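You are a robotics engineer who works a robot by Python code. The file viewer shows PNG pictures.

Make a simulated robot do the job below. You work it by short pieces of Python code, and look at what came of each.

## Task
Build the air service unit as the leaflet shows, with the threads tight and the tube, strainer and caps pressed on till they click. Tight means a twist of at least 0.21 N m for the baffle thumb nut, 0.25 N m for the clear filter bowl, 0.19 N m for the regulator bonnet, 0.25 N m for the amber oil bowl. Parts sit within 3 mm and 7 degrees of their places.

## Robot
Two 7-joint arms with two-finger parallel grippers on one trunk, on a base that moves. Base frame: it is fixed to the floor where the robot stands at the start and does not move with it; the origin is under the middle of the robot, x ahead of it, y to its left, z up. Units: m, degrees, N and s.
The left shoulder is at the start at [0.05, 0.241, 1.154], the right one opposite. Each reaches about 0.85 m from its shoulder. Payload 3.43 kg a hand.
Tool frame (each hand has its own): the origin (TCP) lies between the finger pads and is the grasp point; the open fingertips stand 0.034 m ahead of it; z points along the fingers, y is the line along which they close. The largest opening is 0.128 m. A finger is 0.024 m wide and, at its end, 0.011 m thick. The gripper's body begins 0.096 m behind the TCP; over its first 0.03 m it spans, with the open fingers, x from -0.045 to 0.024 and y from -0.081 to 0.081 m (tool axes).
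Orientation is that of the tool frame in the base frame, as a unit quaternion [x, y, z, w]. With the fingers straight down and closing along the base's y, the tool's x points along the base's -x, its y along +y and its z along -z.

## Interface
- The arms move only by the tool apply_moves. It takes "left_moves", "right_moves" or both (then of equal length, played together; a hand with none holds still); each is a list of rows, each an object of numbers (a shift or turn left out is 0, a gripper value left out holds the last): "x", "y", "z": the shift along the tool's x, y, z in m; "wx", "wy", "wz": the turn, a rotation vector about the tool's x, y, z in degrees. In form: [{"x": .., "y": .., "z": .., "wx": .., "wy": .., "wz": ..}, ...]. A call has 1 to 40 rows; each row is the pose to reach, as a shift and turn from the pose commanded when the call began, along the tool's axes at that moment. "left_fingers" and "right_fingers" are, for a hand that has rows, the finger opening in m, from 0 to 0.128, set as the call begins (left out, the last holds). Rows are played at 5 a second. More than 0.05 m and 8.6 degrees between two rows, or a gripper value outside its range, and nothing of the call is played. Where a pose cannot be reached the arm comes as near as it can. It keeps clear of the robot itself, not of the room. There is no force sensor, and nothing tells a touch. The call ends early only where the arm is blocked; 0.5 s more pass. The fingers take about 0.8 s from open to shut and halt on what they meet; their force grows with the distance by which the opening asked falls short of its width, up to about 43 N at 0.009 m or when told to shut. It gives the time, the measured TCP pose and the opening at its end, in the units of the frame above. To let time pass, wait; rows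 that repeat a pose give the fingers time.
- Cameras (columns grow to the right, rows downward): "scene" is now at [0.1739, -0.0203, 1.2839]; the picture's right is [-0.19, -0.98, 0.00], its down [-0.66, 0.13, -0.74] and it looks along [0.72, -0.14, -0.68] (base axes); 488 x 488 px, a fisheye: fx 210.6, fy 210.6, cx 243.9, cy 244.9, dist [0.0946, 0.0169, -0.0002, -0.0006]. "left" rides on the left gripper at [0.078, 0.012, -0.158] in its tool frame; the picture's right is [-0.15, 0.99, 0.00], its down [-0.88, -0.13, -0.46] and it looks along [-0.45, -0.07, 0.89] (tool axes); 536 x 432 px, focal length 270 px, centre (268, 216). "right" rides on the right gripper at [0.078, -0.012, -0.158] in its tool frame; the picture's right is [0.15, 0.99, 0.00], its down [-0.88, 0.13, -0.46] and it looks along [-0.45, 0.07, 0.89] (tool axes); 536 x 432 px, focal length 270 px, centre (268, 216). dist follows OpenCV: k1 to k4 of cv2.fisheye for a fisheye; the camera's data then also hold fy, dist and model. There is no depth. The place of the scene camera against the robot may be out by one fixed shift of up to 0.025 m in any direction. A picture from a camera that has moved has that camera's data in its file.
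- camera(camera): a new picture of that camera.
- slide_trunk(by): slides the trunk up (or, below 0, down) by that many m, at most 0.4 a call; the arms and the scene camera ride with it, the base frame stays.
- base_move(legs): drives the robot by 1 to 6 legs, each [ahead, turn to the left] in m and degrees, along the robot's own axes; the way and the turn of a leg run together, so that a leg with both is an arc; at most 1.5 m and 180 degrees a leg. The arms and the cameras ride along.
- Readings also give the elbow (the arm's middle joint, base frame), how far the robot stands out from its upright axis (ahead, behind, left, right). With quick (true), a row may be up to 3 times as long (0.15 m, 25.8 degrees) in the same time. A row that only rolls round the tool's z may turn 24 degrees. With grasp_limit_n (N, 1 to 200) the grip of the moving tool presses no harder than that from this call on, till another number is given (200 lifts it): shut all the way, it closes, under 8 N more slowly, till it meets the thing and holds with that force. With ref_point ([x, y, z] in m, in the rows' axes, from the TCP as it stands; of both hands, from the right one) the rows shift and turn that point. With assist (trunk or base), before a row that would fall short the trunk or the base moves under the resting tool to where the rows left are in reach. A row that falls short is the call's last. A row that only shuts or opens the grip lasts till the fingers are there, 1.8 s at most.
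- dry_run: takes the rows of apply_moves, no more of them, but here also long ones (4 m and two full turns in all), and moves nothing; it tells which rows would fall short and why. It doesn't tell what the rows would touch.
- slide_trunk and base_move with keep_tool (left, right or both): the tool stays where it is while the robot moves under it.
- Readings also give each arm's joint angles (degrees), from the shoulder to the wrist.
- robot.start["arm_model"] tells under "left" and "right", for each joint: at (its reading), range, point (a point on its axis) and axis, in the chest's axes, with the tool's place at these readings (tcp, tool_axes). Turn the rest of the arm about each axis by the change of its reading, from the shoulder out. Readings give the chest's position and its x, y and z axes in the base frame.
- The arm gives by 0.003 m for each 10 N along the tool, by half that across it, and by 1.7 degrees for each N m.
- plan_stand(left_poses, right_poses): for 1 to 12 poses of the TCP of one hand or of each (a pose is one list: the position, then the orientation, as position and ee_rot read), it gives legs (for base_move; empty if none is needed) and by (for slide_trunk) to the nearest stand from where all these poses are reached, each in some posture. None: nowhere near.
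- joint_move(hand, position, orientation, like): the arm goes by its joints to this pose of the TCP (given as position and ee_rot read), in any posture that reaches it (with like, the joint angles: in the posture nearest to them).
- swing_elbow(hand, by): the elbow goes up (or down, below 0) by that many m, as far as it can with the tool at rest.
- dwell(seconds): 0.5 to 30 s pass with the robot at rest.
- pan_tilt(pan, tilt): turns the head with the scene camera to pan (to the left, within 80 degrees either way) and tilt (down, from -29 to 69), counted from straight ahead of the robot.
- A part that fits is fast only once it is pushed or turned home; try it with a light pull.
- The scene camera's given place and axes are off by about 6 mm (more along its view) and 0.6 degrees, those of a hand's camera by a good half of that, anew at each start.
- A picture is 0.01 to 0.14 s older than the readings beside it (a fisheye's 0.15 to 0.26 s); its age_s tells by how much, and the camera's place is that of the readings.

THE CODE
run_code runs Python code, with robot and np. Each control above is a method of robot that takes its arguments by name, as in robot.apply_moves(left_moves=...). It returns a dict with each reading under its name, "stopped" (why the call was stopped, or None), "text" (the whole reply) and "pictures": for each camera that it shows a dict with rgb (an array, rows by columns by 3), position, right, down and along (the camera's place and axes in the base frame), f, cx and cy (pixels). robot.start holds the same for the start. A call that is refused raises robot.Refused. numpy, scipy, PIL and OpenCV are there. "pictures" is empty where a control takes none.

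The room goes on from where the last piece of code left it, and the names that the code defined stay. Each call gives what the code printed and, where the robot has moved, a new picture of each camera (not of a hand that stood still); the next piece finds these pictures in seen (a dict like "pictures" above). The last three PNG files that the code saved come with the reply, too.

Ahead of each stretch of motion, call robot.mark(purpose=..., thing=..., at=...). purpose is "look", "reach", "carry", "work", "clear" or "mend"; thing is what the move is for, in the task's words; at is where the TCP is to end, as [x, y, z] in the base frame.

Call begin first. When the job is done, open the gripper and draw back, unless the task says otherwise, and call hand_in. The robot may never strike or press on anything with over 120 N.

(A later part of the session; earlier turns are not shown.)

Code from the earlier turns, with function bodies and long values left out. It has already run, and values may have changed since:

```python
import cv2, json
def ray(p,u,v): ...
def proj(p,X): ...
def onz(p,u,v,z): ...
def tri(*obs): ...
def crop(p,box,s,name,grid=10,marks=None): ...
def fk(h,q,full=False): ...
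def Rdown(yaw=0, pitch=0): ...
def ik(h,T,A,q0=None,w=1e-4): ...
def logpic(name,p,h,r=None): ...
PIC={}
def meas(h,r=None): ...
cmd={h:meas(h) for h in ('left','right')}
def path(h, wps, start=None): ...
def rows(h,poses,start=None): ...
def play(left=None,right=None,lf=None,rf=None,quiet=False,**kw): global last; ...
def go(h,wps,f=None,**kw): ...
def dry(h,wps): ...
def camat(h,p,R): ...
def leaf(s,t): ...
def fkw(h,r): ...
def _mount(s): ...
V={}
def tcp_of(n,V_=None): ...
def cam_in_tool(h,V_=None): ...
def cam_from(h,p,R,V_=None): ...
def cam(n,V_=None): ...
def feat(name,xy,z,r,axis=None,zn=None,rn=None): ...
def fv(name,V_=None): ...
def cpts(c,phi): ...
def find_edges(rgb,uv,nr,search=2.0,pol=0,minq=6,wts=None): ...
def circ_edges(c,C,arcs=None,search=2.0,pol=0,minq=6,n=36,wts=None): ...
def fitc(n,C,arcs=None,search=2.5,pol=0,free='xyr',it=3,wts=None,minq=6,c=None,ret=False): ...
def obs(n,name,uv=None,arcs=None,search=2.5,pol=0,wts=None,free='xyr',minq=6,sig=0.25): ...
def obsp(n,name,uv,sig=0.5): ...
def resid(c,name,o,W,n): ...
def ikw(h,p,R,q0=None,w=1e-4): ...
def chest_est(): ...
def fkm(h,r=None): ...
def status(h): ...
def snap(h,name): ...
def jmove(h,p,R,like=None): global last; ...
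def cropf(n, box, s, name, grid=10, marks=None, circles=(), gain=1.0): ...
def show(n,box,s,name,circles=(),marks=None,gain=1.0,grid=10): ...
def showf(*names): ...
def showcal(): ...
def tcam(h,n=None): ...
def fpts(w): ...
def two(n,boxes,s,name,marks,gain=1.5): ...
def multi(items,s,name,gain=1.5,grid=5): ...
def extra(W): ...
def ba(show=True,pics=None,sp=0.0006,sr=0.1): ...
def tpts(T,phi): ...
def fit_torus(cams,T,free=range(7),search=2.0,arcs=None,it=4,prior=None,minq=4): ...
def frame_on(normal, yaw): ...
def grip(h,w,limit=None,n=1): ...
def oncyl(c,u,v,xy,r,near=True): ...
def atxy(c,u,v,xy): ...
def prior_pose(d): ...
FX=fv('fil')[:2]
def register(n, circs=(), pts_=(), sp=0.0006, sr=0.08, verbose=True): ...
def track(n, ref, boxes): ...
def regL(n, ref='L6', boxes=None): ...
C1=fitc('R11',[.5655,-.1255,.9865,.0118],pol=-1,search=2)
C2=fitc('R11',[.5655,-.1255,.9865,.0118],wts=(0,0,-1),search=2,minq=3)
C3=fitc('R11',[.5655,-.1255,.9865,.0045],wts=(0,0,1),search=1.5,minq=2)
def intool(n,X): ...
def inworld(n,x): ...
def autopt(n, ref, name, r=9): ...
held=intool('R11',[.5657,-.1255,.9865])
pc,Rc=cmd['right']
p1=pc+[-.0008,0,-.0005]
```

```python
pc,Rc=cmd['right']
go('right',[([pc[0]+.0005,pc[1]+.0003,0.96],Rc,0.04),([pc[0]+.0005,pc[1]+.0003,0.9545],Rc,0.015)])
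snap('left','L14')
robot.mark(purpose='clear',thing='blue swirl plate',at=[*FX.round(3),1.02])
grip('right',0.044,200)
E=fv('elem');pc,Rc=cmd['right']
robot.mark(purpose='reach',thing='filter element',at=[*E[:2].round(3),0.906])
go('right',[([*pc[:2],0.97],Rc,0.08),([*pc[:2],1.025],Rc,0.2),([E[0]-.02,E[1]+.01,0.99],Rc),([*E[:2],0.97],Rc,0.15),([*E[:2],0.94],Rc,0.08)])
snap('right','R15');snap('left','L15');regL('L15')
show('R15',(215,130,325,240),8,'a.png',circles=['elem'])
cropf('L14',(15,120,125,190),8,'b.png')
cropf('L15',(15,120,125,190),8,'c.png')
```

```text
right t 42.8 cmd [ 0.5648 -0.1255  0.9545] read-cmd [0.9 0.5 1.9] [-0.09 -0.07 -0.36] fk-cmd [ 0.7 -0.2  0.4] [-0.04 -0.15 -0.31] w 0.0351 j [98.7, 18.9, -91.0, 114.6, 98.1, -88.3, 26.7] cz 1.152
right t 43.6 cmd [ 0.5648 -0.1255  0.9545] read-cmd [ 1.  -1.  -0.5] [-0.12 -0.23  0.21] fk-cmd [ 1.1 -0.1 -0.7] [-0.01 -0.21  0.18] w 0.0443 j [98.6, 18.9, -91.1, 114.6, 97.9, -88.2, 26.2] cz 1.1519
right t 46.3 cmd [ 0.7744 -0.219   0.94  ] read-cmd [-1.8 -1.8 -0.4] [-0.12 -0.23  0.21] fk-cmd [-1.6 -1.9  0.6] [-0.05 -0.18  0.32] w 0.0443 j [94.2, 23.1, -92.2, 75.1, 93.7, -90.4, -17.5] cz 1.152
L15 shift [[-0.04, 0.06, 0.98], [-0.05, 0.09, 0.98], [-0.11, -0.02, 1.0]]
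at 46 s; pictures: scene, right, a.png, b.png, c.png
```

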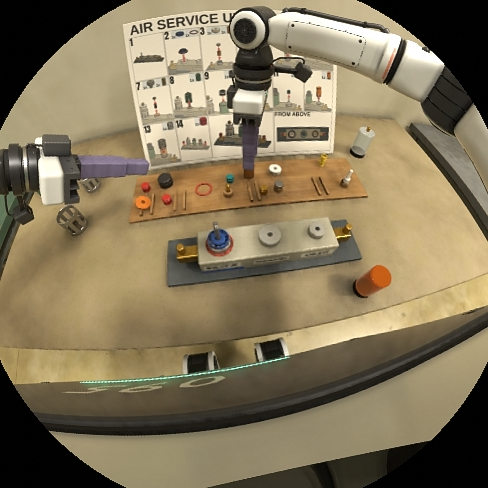

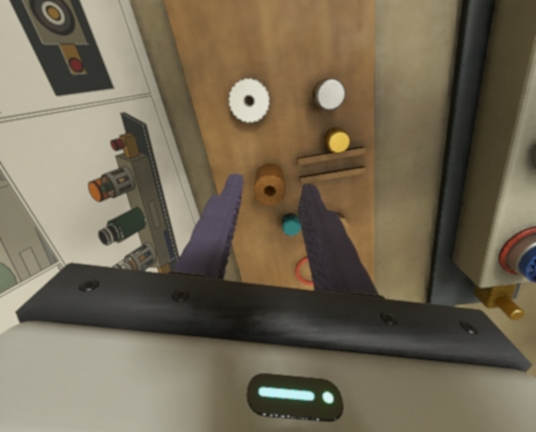

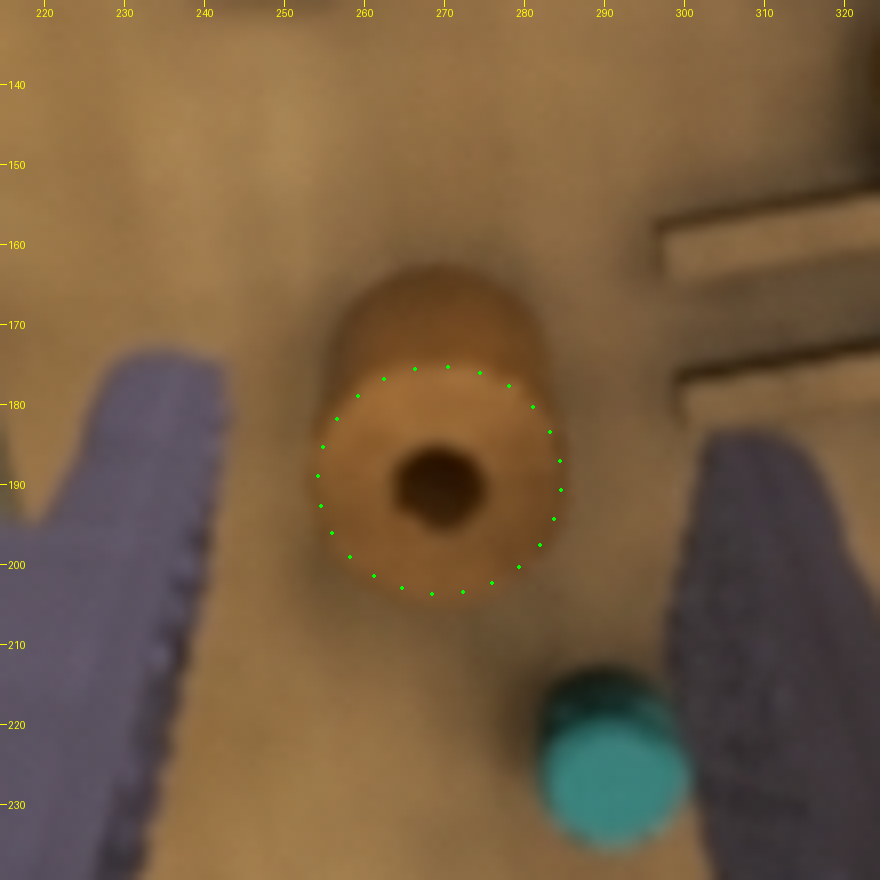

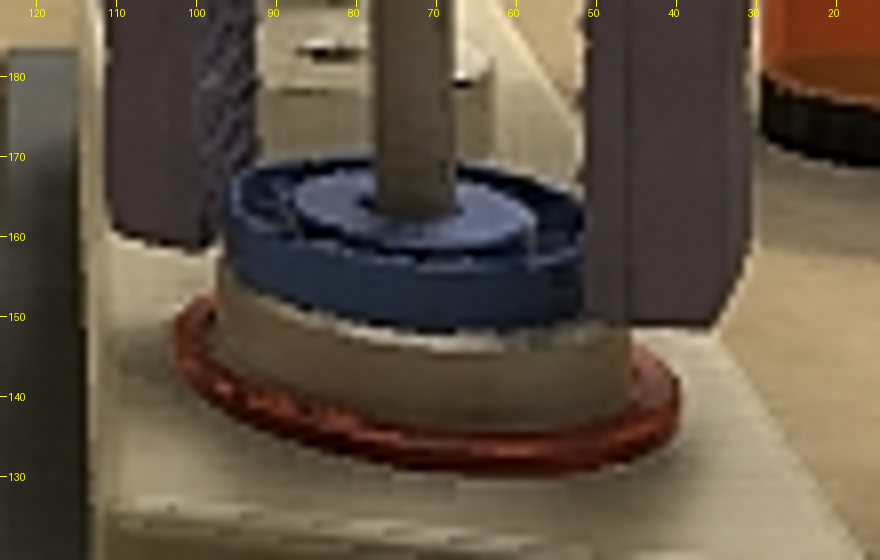

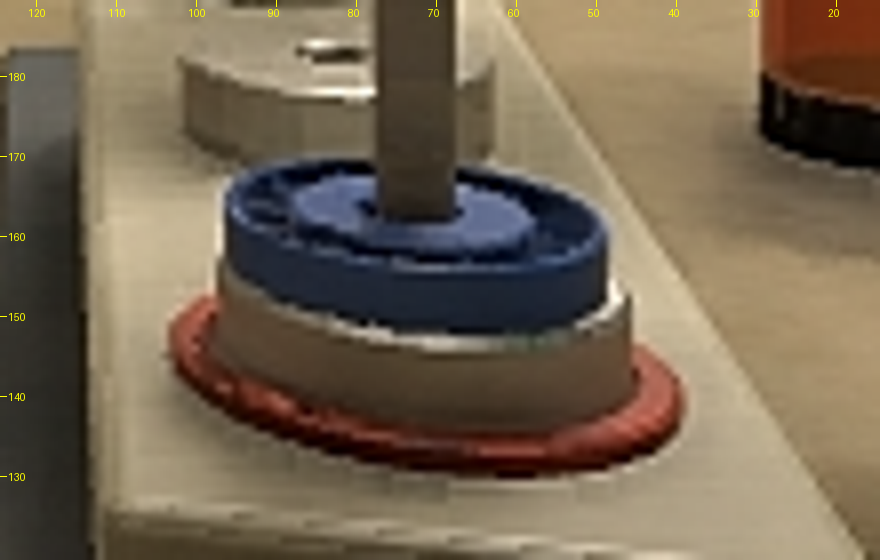

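```python
feat('elemH',None,None,0.0047,axis='elem',zn='elem.z');feat('nutH',None,None,0.004,axis='nut',zn='nut.z')
obs('R15','elemH',pol=1,search=1.5);obs('R15','nut',pol=-1);obs('R15','nutH',pol=1,search=1.5);obs('R15','seat',pol=-1,search=1.5);obs('R15','drain',pol=-1,search=1.5);obs('R15','strain',wts=(1,-1,-1),search=1.5)
ba(False);showf('elem','elemH','nut','nutH','seat','drain','strain','fil','stud')
pt,Rt=tcp_of('R15');pc,Rc=cmd['right'];d=fv('elem')[:2]-pt[:2];print(d*1000)
p1=pc+[*(d*0.6),0]
go('right',[([*p1[:2],0.925],Rc,0.06),([*p1[:2],0.906],Rc,0.06)],f=0.036)
grip('right',0.0,15)
snap('right','R16')
robot.mark(purpose='carry',thing='filter element',at=[*FX.round(3),0.974])
go('right',[([*p1[:2],0.93],Rc,0.08),([p1[0]-.01,p1[1]+.005,1.0],Rc,0.2),([FX[0]+.04,FX[1]-.02,1.05],Rc),([*FX,1.05],Rc,0.15),([FX[0]-.0003,FX[1]+.0003,1.0235],Rc,0.05)])
snap('right','R17');snap('left','L17');regL('L17')
show('R17',(225,150,315,235),10,'a.png',circles=['stud'])
cropf('L17',(30,190,120,275),11,'b.png',circles=['stud'])
```

```text
R15 elemH [ 774.5 -218.4  893.4    4.6] d [ 0.1  0.5  0.  -0.1] n 36 rms 0.2
R15 nut [ 777.3 -287.   872.8   15.6] d [0.4 0.4 0.  0.1] n 36 rms 0.16
R15 nutH [ 777.2 -287.3  872.8    3.7] d [ 0.3  0.2  0.  -0.3] n 36 rms 0.1
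R15 seat [ 715.8 -279.5  880.3    9.9] d [-0.3  0.8  0.   0.1] n 36 rms 0.22
R15 drain [ 712.  -242.4  876.6    8.2] d [ 0.   0.9  0.  -0.8] n 36 rms 0.11
R15 strain [ 762.8 -169.9  874.9    8.6] d [ 0.3 -0.1  0.   0.6] n 33 rms 0.31
elem [ 774.4 -218.9  893.5   12.5] sd [0.4, 0.4, 0.7, 0.0]
elemH [ 774.4 -218.9  893.5    4.5] sd [0.4, 0.4, 0.7, 0.1]
nut [ 777.2 -287.5  872.4   15.7] sd [0.4, 0.4, 0.7, 0.1]
nutH [ 777.2 -287.5  872.4    3.8] sd [0.4, 0.4, 0.7, 0.1]
seat [ 715.9 -280.1  880.7    9.9] sd [0.4, 0.4, 0.7, 0.1]
drain [ 711.9 -242.9  876.9    8.2] sd [0.4, 0.4, 0.7, 0.1]
strain [ 762.6 -170.   874.6    8.6] sd [0.4, 0.4, 0.7, 0.1]
fil [ 565.1 -125.8  918.4   19.2] sd [0.3, 0.3, 0.6, 0.1]
stud [ 565.1 -125.8  971.4    3.5] sd [0.3, 0.3, 0.6, 0.0]
[1.56591077 2.24100886]
right t 47.6 cmd [ 0.7753 -0.2176  0.906 ] read-cmd [-0.3 -0.9 -0.5] [-0.12 -0.23  0.21] fk-cmd [-0.7 -0.  -0.3] [-0.01 -0.1   0.14] w 0.036 j [90.7, 22.4, -93.1, 74.3, 91.3, -87.4, -17.4] cz 1.152
right t 48.8 cmd [ 0.7753 -0.2176  0.906 ] read-cmd [-0.3 -0.9 -0.5] [-0.12 -0.23  0.21] fk-cmd [-1.   0.3 -0.3] [-0.01 -0.1   0.24] w 0.0268 j [90.7, 22.4, -93.1, 74.4, 91.3, -87.4, -17.4] cz 1.152
right t 51.9 cmd [ 0.5648 -0.1256  1.0235] read-cmd [ 1.2 -2.4 -0.5] [-0.12 -0.23  0.21] fk-cmd [ 0.1 -0.9 -1. ] [-0.11 -0.16  0.19] w 0.0263 j [104.9, 18.8, -84.8, 111.8, 106.7, -94.0, 24.9] cz 1.1537
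L17 shift [[-0.56, 0.01, 0.98], [0.01, -0.01, 1.0], [-0.32, 0.08, 0.99]]
at 52 s; pictures: scene, right, a.png, b.png
```

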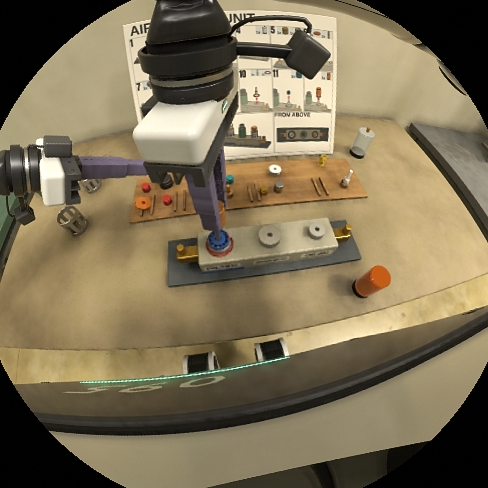

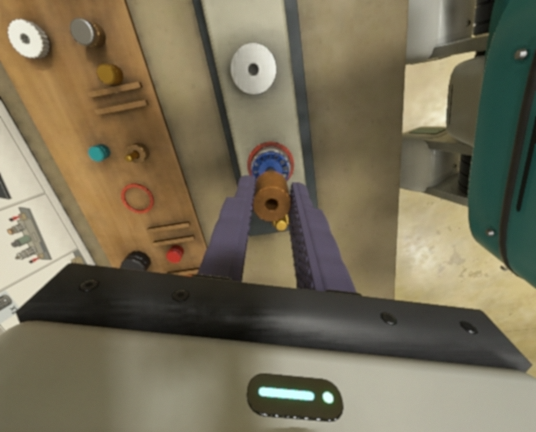

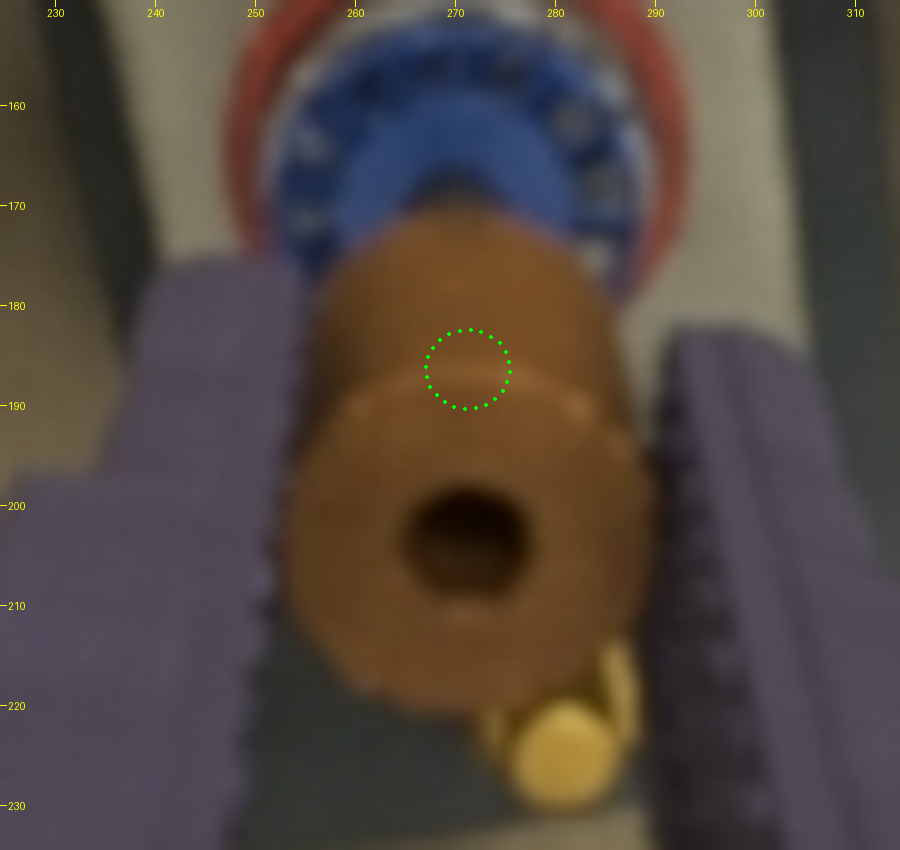

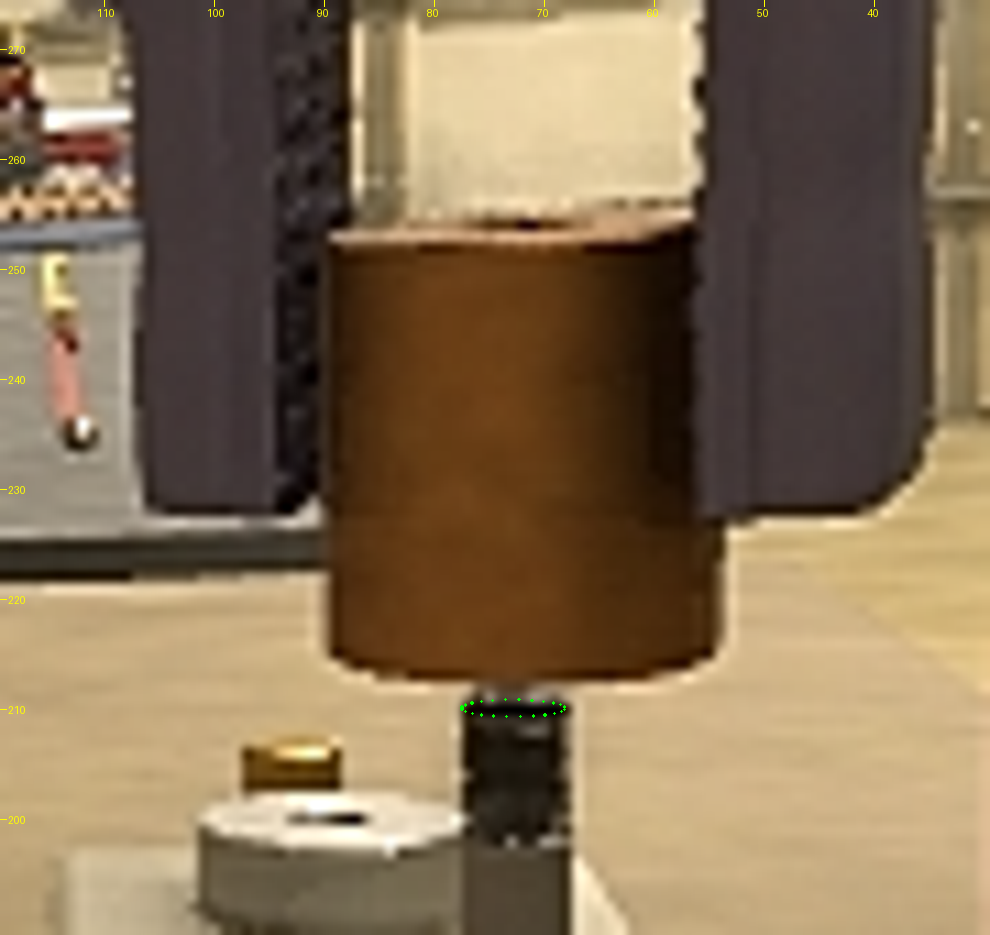

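```python
def silpts(c,xy,r,zs,s):
    v=np.array(xy)-c['position'][:2];D=np.linalg.norm(v);e=v/D;t=np.array([-e[1],e[0]])
    q=np.array(xy)+r*(-e*r/D+s*t*np.sqrt(1-(r/D)**2));return np.c_[np.tile(q,(len(zs),1)),zs]
def sil(n,xy,r,z0,z1,search=2.5,sides=(1,-1),pol=0,wts=None,minq=4,verbose=True):
    c=cam(n);xy=np.array(xy[:2],float);v=xy-c['position'][:2];e=v/np.linalg.norm(v);t=np.array([-e[1],e[0]]);zs=np.linspace(z0,z1,12)
    for it in range(3):
        o={}
        for s in sides:
            uv=proj(c,silpts(c,xy,r,zs,s));d=proj(c,silpts(c,xy,r+.001,zs,s))-uv
            tg=uv[-1]-uv[0];tg/=np.linalg.norm(tg);nr=np.array([tg[1],-tg[0]]);nr*=np.sign(d[0]@nr)
            ed,ok=find_edges(c['rgb'],uv,np.tile(nr,(len(zs),1)),search if it==0 else 1.25,pol,minq,wts)
            o[s]=np.median((((ed-uv)@nr)/(d@nr))[ok])/1000 if ok.sum()>2 else np.nan
        if len(sides)==2: xy=xy+t*(o[1]-o[-1])/2;r+=(o[1]+o[-1])/2
        else: xy=xy+t*sides[0]*o[sides[0]]
    if verbose: print(n,'sil',(xy*1000).round(2),'r',round(r*1000,2),'across',t.round(2))
    return xy,r
FX=fv('fil')[:2]
sil('L17',FX,.0038,.945,.958);sil('L17',FX,.0035,.963,.969);sil('L17',FX,.0132,.978,.984)
print('bottom',oncyl(cam('L17'),70,212.3,FX,.0132),'top',atxy(cam('L17'),71.5,254.1,FX))
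register('R17',['reg'],[('nipL',(280.8,225))]);pt,Rt=tcp_of('R17');print(pt*1000)
ztop=atxy(cam('L17'),71.5,254.1,FX)[2]
print(fitc('R17',[*FX,ztop,.0045],pol=1,search=2)*1000,fitc('R17',[*FX,ztop,.013],pol=-1,search=2,minq=3)*1000)
```

```text
L17 sil [ 565.   -125.84] r 3.77 across [ 0.99 -0.14]
L17 sil [ 564.98 -125.83] r 3.62 across [ 0.99 -0.14]
L17 sil [ 564.61 -125.78] r 13.32 across [ 0.99 -0.14]
bottom [ 0.56488618 -0.1126507   0.97611329] top [ 0.56373997 -0.1256509   1.01164042]
R17 reg [-0.65 -0.54  0.29] [-0.    0.01 -0.03] [('reg', 36, 0.17), ('nipL', 2, 0.27)]
[ 564.69455892 -127.29666502 1023.23706105]
[ 564.254232   -128.56178944 1011.64042031    4.42517176] [ 564.24401695 -128.80940229 1011.64042031   13.26681834]
at 52 s; pictures: none, as the robot has not moved
```

```python
held=intool('R17',[.5643,-.1286,ztop])
pc,Rc=cmd['right']
go('right',[(pc+[.0007,.0026,-.003],Rc,0.008)])
def chk(i,tgt,circs=('reg',),pts_=('nipL',),ref=None):
    r_,l_='R%d'%i,'L%d'%i;snap('right',r_);snap('left',l_);regL(l_);register(r_,circs,[autopt(r_,ref,k) for k in pts_])
    o=inworld(r_,held)-tgt;print('off',(o*1000).round(2));return o
chk(18,fv('stud')[:3],ref='R17')
sil('L18',FX,.0038,.945,.958);sil('L18',FX,.0132,.976,.982)
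```

```text
right t 53.0 cmd [ 0.5655 -0.123   1.0205] read-cmd [ 0.3  0.5 -0.5] [-0.12 -0.23  0.21] fk-cmd [ 0.2 -0.2  0.7] [-0.09 -0.18  0.25] w 0.0263 j [104.7, 18.2, -84.9, 111.3, 106.4, -93.9, 24.9] cz 1.1537
L18 shift [[-0.65, 0.08, 0.99], [-0.09, 0.03, 1.0], [-0.36, 0.09, 0.99]]
R18 reg [-0.18 -0.29 -0.22] [-0.01  0.01  0.03] [('reg', 36, 0.15), ('nipL', 2, 0.15)]
off [ 0.16  1.19 37.54]
L18 sil [ 565.02 -125.84] r 3.78 across [ 0.99 -0.14]
L18 sil [ 565.21 -125.87] r 13.36 across [ 0.99 -0.14]
at 53 s; pictures: scene, right
```

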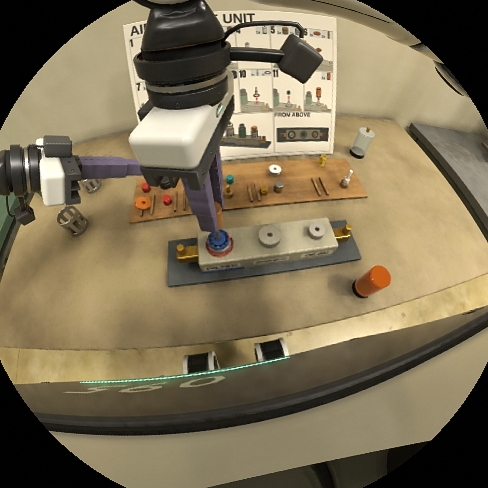

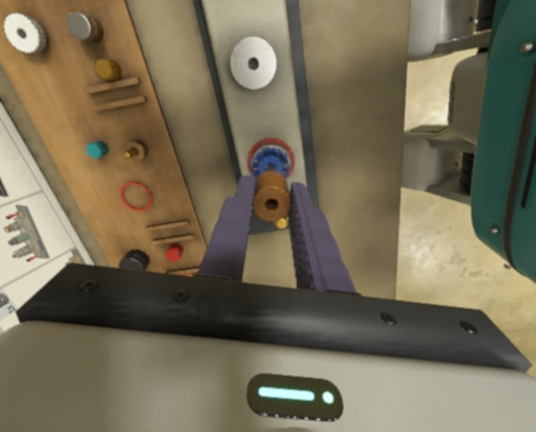

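```python
pc,Rc=cmd['right'];p1=pc+[-.0001,-.0010,-.0003]
go('right',[(p1,Rc,0.004),(p1-[0,0,.008],Rc,0.012)])
chk(19,fv('stud')[:3],ref='R17')
print(fitc('R19',[*inworld('R19',held),.0045],pol=1,search=2)*1000,inworld('R19',held)*1000)
cropf('L19',(30,180,120,265),9,'b.png',circles=['stud'])
```

```text
right t 54.6 cmd [ 0.5654 -0.124   1.0122] read-cmd [-0.3 -0.2  0.9] [-0.12 -0.23  0.21] fk-cmd [-0.3  0.3  1.6] [-0.02 -0.18  0.13] w 0.0263 j [104.0, 18.4, -85.5, 112.0, 105.5, -93.2, 25.3] cz 1.1537
L19 shift [[-0.7, 0.01, 0.97], [-0.09, -0.0, 1.0], [-0.41, 0.07, 0.99]]
R19 reg [-0.32 -0.23  0.18] [ 0.    0.01 -0.02] [('reg', 36, 0.14), ('nipL', 2, 0.11)]
off [-0.71  0.49 30.13]
[ 564.34578796 -125.32661693 1001.57543456    4.40832344] [ 564.38033224 -125.3628423  1001.57543456]
at 55 s; pictures: scene, right, b.png
```

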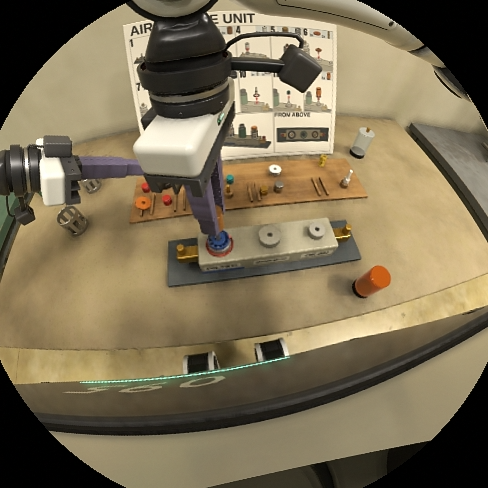

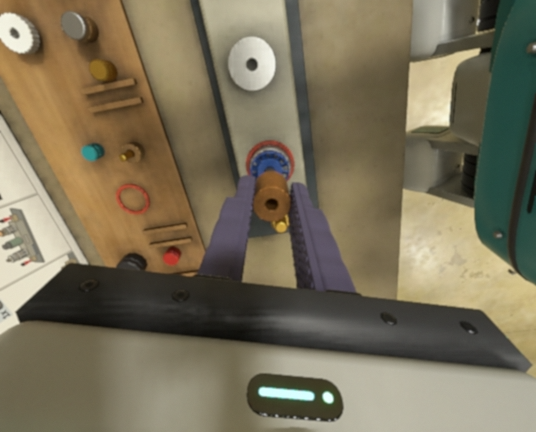

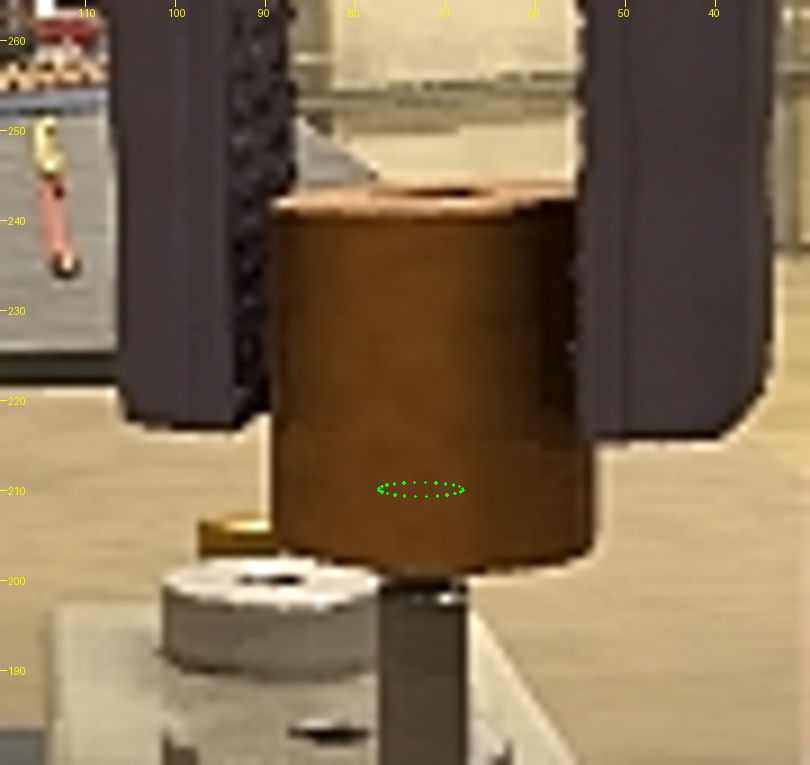

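```python
pc,Rc=cmd['right']
go('right',[([pc[0]+.0002,pc[1]-.0002,0.98],Rc,0.04),([pc[0]+.0002,pc[1]-.0002,0.9733],Rc,0.015)])
snap('left','L20')
robot.mark(purpose='clear',thing='filter element',at=[*FX.round(3),1.02])
grip('right',0.042,200)
N=fv('nut');pc,Rc=cmd['right'];Rn=Rdown(120)
robot.mark(purpose='reach',thing='baffle thumb nut',at=[*N[:2].round(3),0.894])
go('right',[([*pc[:2],0.99],Rc,0.08),([*pc[:2],1.025],Rc,0.2),([N[0]-.02,N[1]+.015,0.98],Rn),([*N[:2],0.96],Rn,0.15),([*N[:2],0.925],Rn,0.08)])
snap('right','R21');snap('left','L21');regL('L21')
show('R21',(215,130,325,240),8,'a.png',circles=['nut'])
cropf('L21',(15,120,125,220),8,'c.png')
```

```text
right t 56.4 cmd [ 0.5656 -0.1242  0.9733] read-cmd [0.1 1.  0.6] [-0.19 -0.13  0.37] fk-cmd [0.4 0.5 1. ] [-0.19 -0.12  0.28] w 0.0267 j [100.0, 18.4, -88.9, 113.6, 100.3, -90.3, 25.9] cz 1.1538
right t 57.2 cmd [ 0.5656 -0.1242  0.9733] read-cmd [ 0.1  0.6 -1.3] [-0.19 -0.13  0.37] fk-cmd [-0.   1.6 -0.7] [-0.2  -0.14  0.35] w 0.0415 j [99.9, 18.2, -89.1, 113.6, 100.1, -90.1, 26.0] cz 1.1536
right t 60.3 cmd [ 0.7772 -0.2875  0.925 ] read-cmd [0.8 0.9 1.5] [ 0.06  0.1  -0.26] fk-cmd [-0.1  0.7  2. ] [ 0.06  0.07 -0.22] w 0.0415 j [91.4, 31.9, -90.5, 77.7, 91.2, -90.5, -73.1] cz 1.1534
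L21 shift [[-0.57, -0.22, 0.97], [0.07, 0.17, 0.99], [-0.43, -0.07, 0.99]]
at 60 s; pictures: scene, right, a.png, c.png
```

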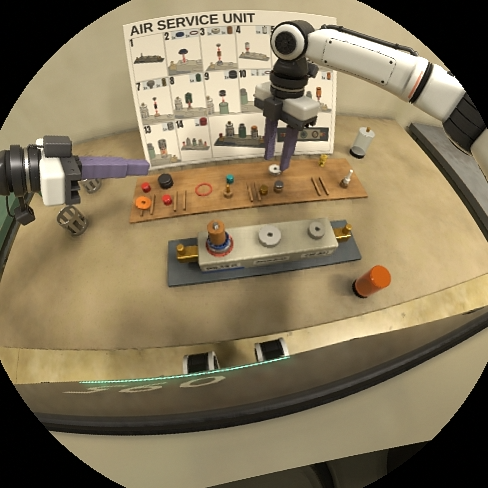

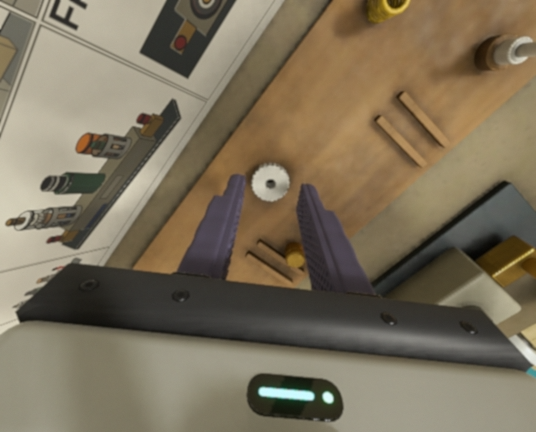

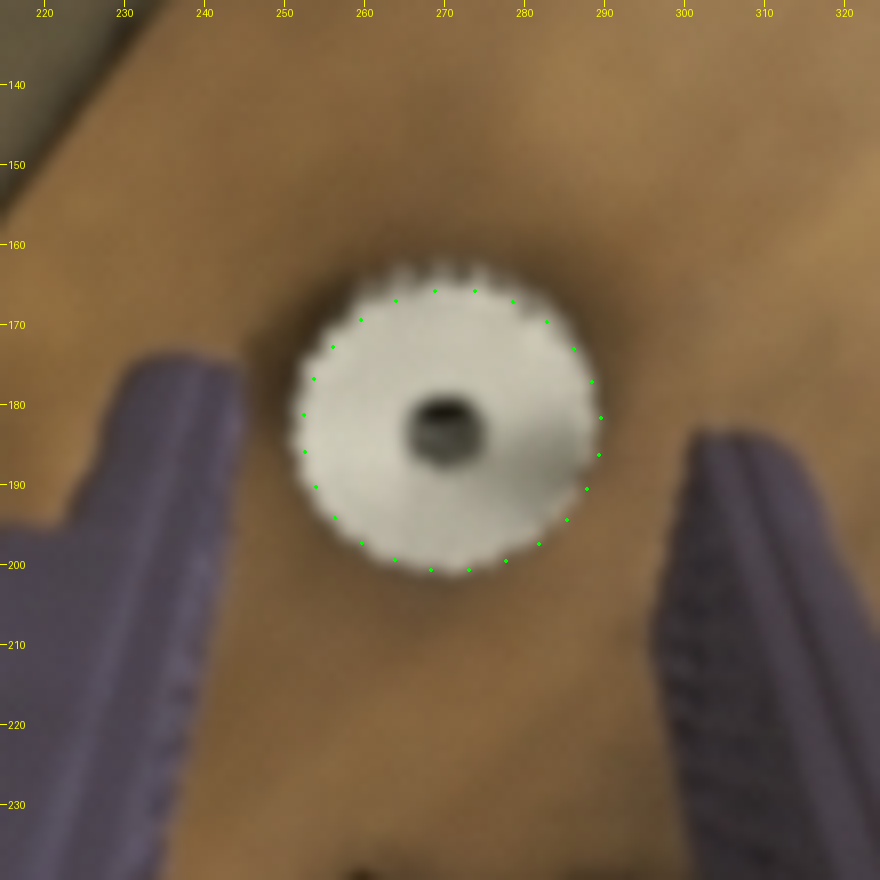

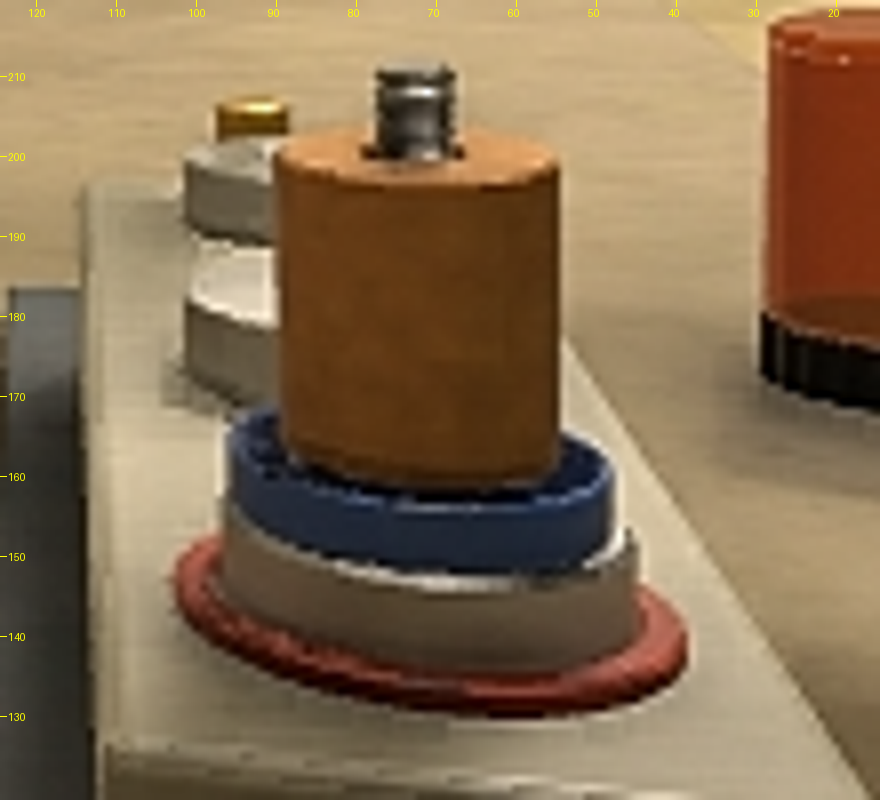

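```python
obs('R21','nut',pol=-1);obs('R21','nutH',pol=1,search=1.5);ba(False);showf('nut','nutH')
pt,Rt=tcp_of('R21');pc,Rc=cmd['right'];d=fv('nut')[:2]-pt[:2];print(d*1000,(pt-pc)*1000)
p1=pc+[*(d*0.7),0]
go('right',[([*p1[:2],0.905],Rc,0.06),([*p1[:2],0.8948],Rc,0.03)])
snap('right','R22a')
grip('right',0.0,20)
snap('right','R22')
Rs=Rdown(258)
robot.mark(purpose='carry',thing='baffle thumb nut',at=[*FX.round(3),1.005])
wp=[([*p1[:2],0.92],Rc,0.08),([p1[0]-.02,p1[1]+.01,0.99],Rdown(135),0.2),([FX[0]+.02,FX[1]-.015,1.05],Rdown(240)),([*FX,1.04],Rs,0.15),([*FX,1.013],Rs,0.05)]
dry('right',wp)
go('right',wp)
snap('right','R23');snap('left','L23');regL('L23')
show('R23',(225,150,315,235),10,'a.png',circles=['stud'])
cropf('L23',(30,185,120,255),11,'b.png',circles=['stud'])
```

```text
R21 nut [ 778.  -287.4  872.4   15.9] d [0.8 0.1 0.  0.2] n 33 rms 0.25
R21 nutH [ 777.9 -287.2  872.4    4. ] d [0.7 0.3 0.  0.3] n 36 rms 0.12
nut [ 777.4 -287.4  872.3   15.8] sd [0.3, 0.3, 0.7, 0.1]
nutH [ 777.4 -287.4  872.3    3.9] sd [0.3, 0.3, 0.7, 0.1]
[ 0.61383641 -0.40800129] [-0.38944646  0.49325133  0.98636986]
right t 61.5 cmd [ 0.7776 -0.2878  0.8948] read-cmd [0.6 0.2 0.9] [ 0.06  0.1  -0.26] fk-cmd [0.2 0.3 1.5] [ 0.06  0.15 -0.19] w 0.0415 j [88.3, 31.8, -91.2, 77.3, 89.2, -87.7, -73.4] cz 1.1534
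right t 63.0 cmd [ 0.7776 -0.2878  0.8948] read-cmd [0.7 0.1 0.7] [ 0.06  0.1  -0.26] fk-cmd [0.2 0.3 1.5] [ 0.06  0.15 -0.19] w 0.031 j [88.3, 31.8, -91.2, 77.3, 89.2, -87.7, -73.4] cz 1.1534
every row is in reach
right t 68.2 cmd [ 0.5651 -0.1258  1.013 ] read-cmd [ 0.2 -0.4  0.4] [ 0.14 -0.18 -0.09] fk-cmd [0.9 0.2 0. ] [ 0.23 -0.18 -0.18] w 0.031 j [95.5, 17.8, -77.5, 112.4, 100.2, -100.8, -160.8] cz 1.1551
L23 shift [[-0.71, -0.2, 0.95], [0.03, -0.17, 1.0], [-0.36, 0.08, 0.99]]
at 68 s; pictures: scene, right, a.png, b.png
```

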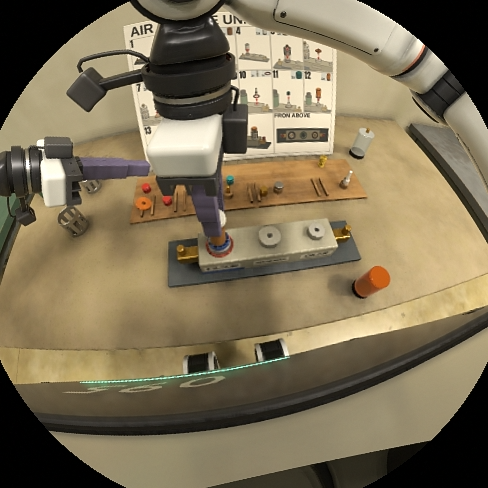

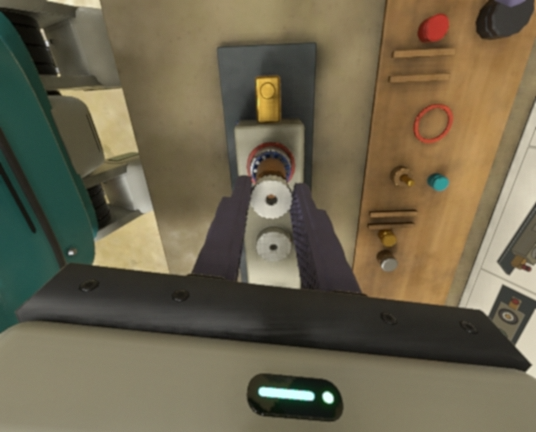

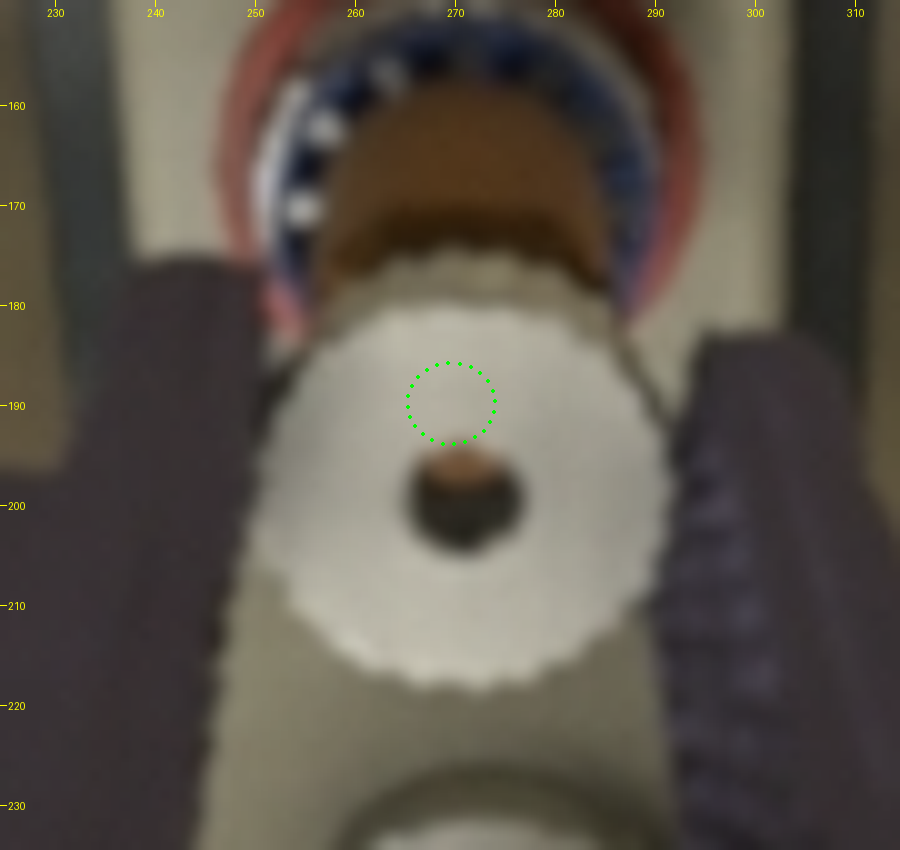

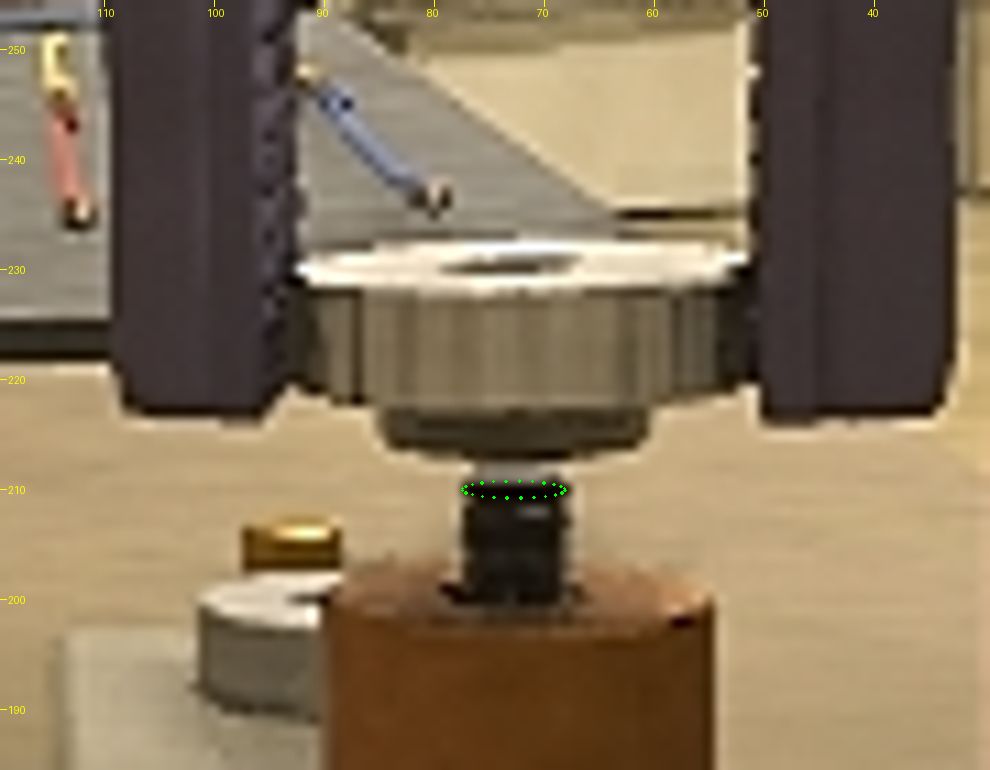

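```python
multi([('R23',proj(cam('R23'),fv(k)[:3]),24) for k in ('nipL','reg','cap1','strain','pin','seat','drain')],8,'a.png',1.2)
obs('R23','reg',pol=-1,search=2);obs('R23','strain',wts=(1,-1,-1),search=2);obs('R23','seat',pol=-1,search=2)
V['nipL.r']=0.0058
obs('R23','nipL',pol=-1,search=1.5);obs('R23','cap1',wts=(-1,1,0),search=2,arcs=[(0,150)],free='xy')
```

```text
R23 reg [ 563.9 -215.   918.4   19.5] d [1.3 0.5 0.  0.1] n 26 rms 0.2
R23 strain [ 764.1 -169.8  874.7    8.4] d [ 1.4 -0.   0.  -0.3] n 36 rms 0.19
R23 seat [ 716.  -279.3  880.7   10.3] d [0.  0.7 0.  0.4] n 25 rms 0.16
R23 nipL [567.9 -55.5 913.3   5.4] d [ 0.8  0.1  0.  -0.4] n 36 rms 0.09
R23 cap1 [726.9 -14.6 874.6  10. ] d [1.  0.6 0.  0. ] n 14 rms 0.25
at 68 s; pictures: a.png
```

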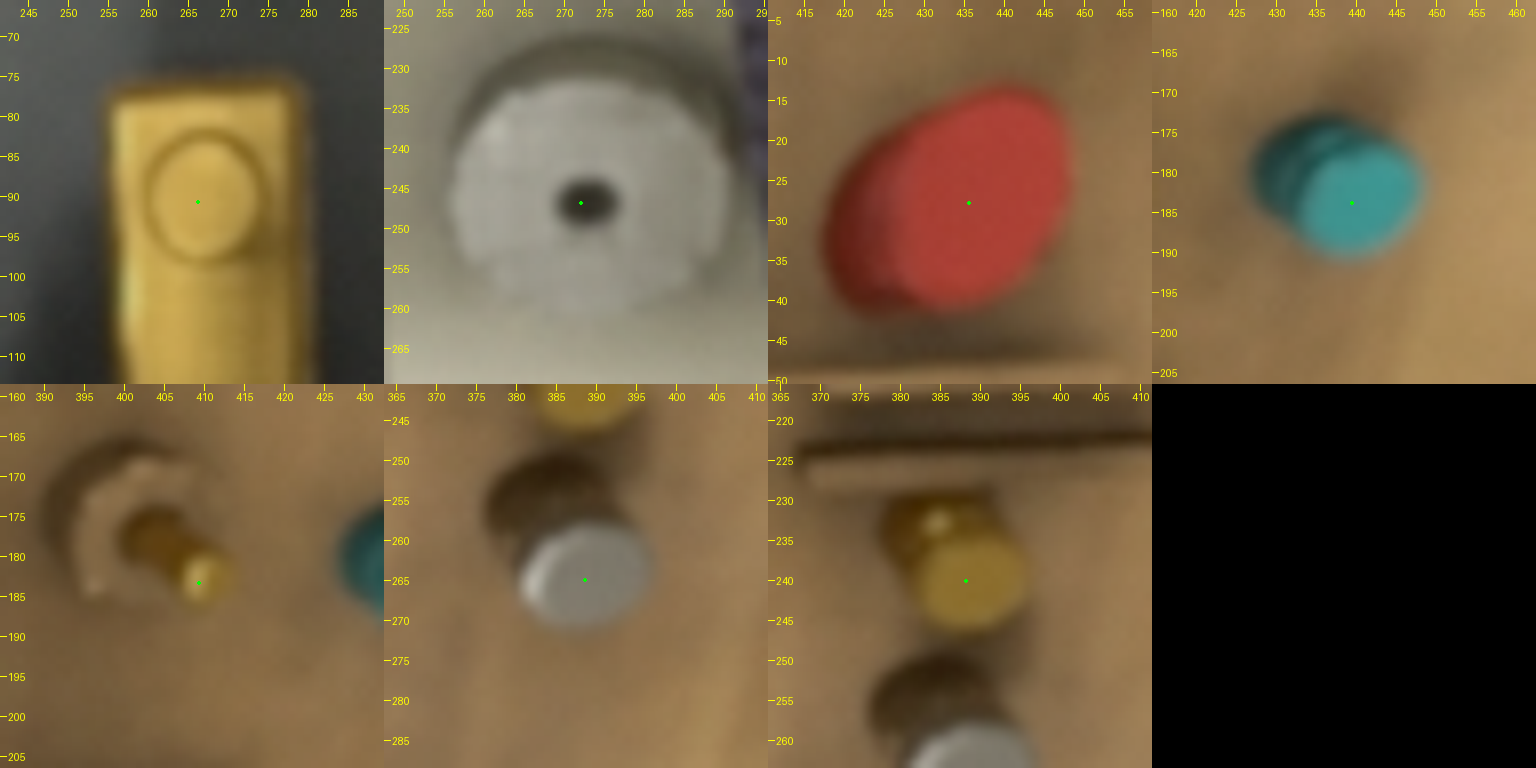

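```python
obsp('R23','pin',(410.2,182.8),.4);obsp('R23','drain',(388.8,240.2),.4)
feat('regH',None,None,0.0044,axis='reg',zn='boss.z');obs('R23','regH',pol=1,search=1.5);obs('R6','regH',pol=1,search=1.5)
for n in ('R11','R17'):
    obs(n,'reg',pol=-1,search=1.5)
obsp('R11','nipL',(282.2,226.6),.3);obsp('R17','nipL',(280.8,225),.3)
ba();showf('fil','stud','reg','regH','oil','nipL')
FX=fv('fil')[:2]
pt,Rt=tcp_of('R23');print(pt*1000,(pt-cmd['right'][0])*1000)
s0,_=sil('L23',FX,.0036,.964,.969);s1,_=sil('L23',FX,.009,.9765,.978)
zt_=atxy(cam('L23'),73,230.6,FX)[2];print('top',zt_,'hub bottom',oncyl(cam('L23'),72,212.7,FX,.009))
C=fitc('R23',[*FX,zt_,.0158],pol=-1,search=2,arcs=[(30,120),(210,310)]);print(C*1000,fitc('R23',[*FX,zt_,.004],pol=1,search=1.5)*1000)
print('in tool',intool('R23',C[:3])*1000)
```

```text
R23 regH [ 563.5 -215.6  918.4    4. ] d [ 0.9 -0.2  0.  -0.4] n 36 rms 0.15
R6 regH [ 562.7 -215.3  918.4    4.6] d [0.  0.1 0.  0.2] n 36 rms 0.06
R11 reg [ 562.6 -215.5  918.4   19.5] d [ 0.  -0.1  0.   0. ] n 36 rms 0.14
R17 reg [ 562.6 -215.4  918.4   19.5] d [-0.   0.1  0.   0. ] n 36 rms 0.15
left [('_tx', 2.6, 0.4), ('_ty', 3.3, 0.3), ('_tz', -2.4, 0.6), ('_rx', 5.0, 1.3), ('_ry', -1.4, 1.1), ('_rz', -2.2, 1.0), ('_f', 1000.7, 1.5)]
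right [('_tx', 1.0, 0.4), ('_ty', -1.4, 0.2), ('_tz', -2.3, 0.6), ('_rx', -0.2, 1.3), ('_ry', -5.0, 1.0), ('_rz', 2.9, 0.9), ('_f', 998.3, 1.5)]
  big ('R1', 'drain') 0.63
  big ('L0', 'drain') 0.67
  big ('L0', 'cap1') 0.58
  big ('R6', 'seat') 1.26
fil [ 565.4 -125.7  918.4   19.2] sd [0.3, 0.3, 0.5, 0.1]
stud [ 565.4 -125.7  971.5    3.5] sd [0.3, 0.3, 0.6, 0.0]
reg [ 562.9 -215.3  918.4   19.5] sd [0.2, 0.2, 0.5, 0.1]
regH [ 562.9 -215.3  918.4    4.4] sd [0.2, 0.2, 0.5, 0.1]
oil [ 560.4 -305.5  918.4   15.5] sd [0.3, 0.3, 0.5, 0.1]
nipL [567.2 -55.7 913.2   5.4] sd [0.3, 0.3, 0.6, 0.1]
[ 565.18929408 -125.95042912 1012.94083231] [ 0.10155009 -0.1012661  -0.05916769]
L23 sil [ 565.24 -125.71] r 3.49 across [ 0.99 -0.14]
L23 sil [ 565.34 -125.72] r 9.21 across [ 0.99 -0.14]
top 0.9907140295971638 hub bottom [ 0.56586354 -0.11673713  0.97592236]
[ 565.04468115 -126.13202432  990.7140296    15.31584977] [ 565.27188563 -126.01903252  990.7140296     4.22429762]
in tool [-0.30554822 -0.14731801 22.22542657]
at 68 s; pictures: none, as the robot has not moved
```

```python
held=intool('R23',[.56525,-.12605,zt_])
def nutz(n):
    c=cam(n);C=fitc(n,[*FX,tcp_of('R'+n[1:])[0][2]-held[2],.0155],arcs=[(50,130)],pol=-1,search=3.5,free='z');return C[2]*1000
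pc,Rc=cmd['right']
go('right',[(pc+[.0001,.0003,-.0068],Rc,0.008)])
chk(24,fv('stud')[:3],circs=('nipL','regH0') if 0 else ('nipL',('regH',dict(pol=1))),pts_=(),ref='R23')
print(nutz('L23'),nutz('L24'))
cropf('L24',(30,185,120,255),11,'b.png',circles=['stud'])
```

```text
right t 69.7 cmd [ 0.5652 -0.1255  1.0062] read-cmd [0.8 1.1 0. ] [ 0.14 -0.18 -0.09] fk-cmd [ 0.4  0.4 -0. ] [ 0.2  -0.09 -0.19] w 0.031 j [94.8, 17.8, -78.1, 112.7, 99.4, -100.3, -160.7] cz 1.1551
L24 shift [[-0.7, 0.02, 0.93], [-0.12, 0.07, 1.0], [-0.37, 0.09, 0.99]]
R24 reg [-0.43 -0.44 -0.08] [-0.01  0.01  0.01] [('nipL', 36, 0.15), ('regH', 36, 0.21)]
off [1.000e-02 6.000e-02 1.254e+01]
990.6332491733407 984.2598042932732
at 70 s; pictures: scene, right, b.png
```

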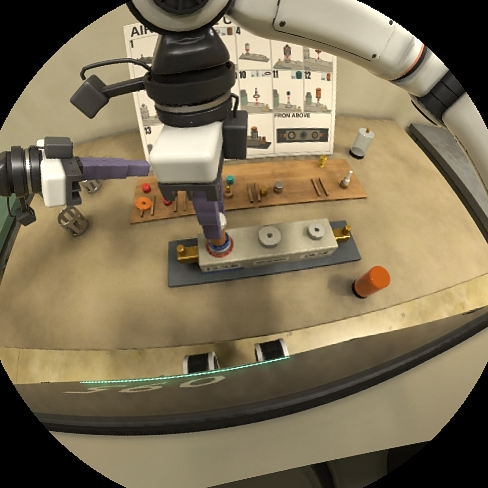

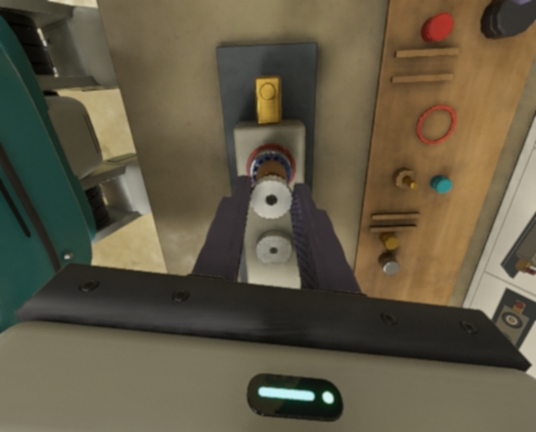

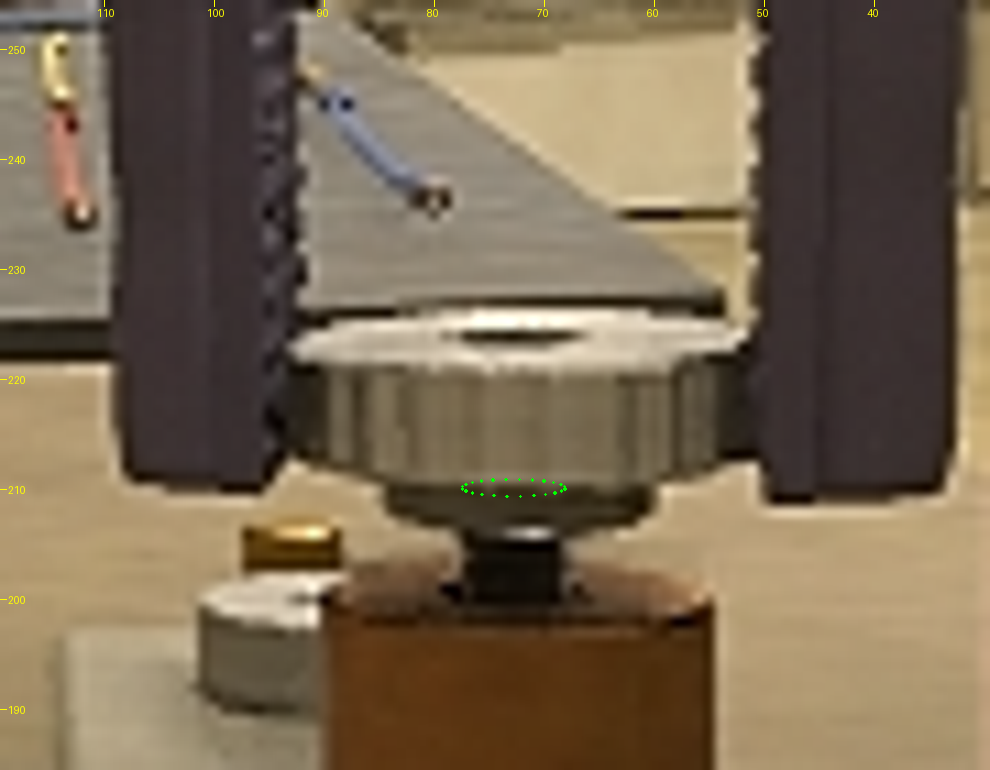

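```python
pc,Rc=cmd['right']
robot.mark(purpose='work',thing='baffle thumb nut',at=[*FX.round(3),0.999])
go('right',[(pc+[0,0,-.0042],Rc,0.008)])
chk(25,fv('stud')[:3],circs=('nipL',('regH',dict(pol=1))),pts_=(),ref='R23')
print(nutz('L25'), 'elem top',oncyl(cam('L25'),70,197.2,FX,.0133))
cropf('L25',(30,185,120,255),11,'b.png',circles=['stud'])
```

```text
right t 70.8 cmd [ 0.5652 -0.1255  1.002 ] read-cmd [-0.2  0.8  2.8] [ 0.23 -0.11 -0.09] fk-cmd [0.6 0.3 3.2] [ 0.31 -0.09 -0.13] w 0.031 j [94.6, 17.9, -78.1, 112.8, 99.2, -100.2, -160.8] cz 1.1552
L25 shift [[-0.5, 0.3, 0.92], [-0.15, 0.21, 1.0], [-0.25, 0.13, 0.99]]
R25 reg [-0.31 -0.19  0.43] [-0.02  0.01 -0.02] [('nipL', 36, 0.13), ('regH', 36, 0.23)]
off [ 0.05  0.29 10.88]
982.4657631935992 elem top [ 0.56518905 -0.11242385  0.96246634]
at 71 s; pictures: scene, b.png
```

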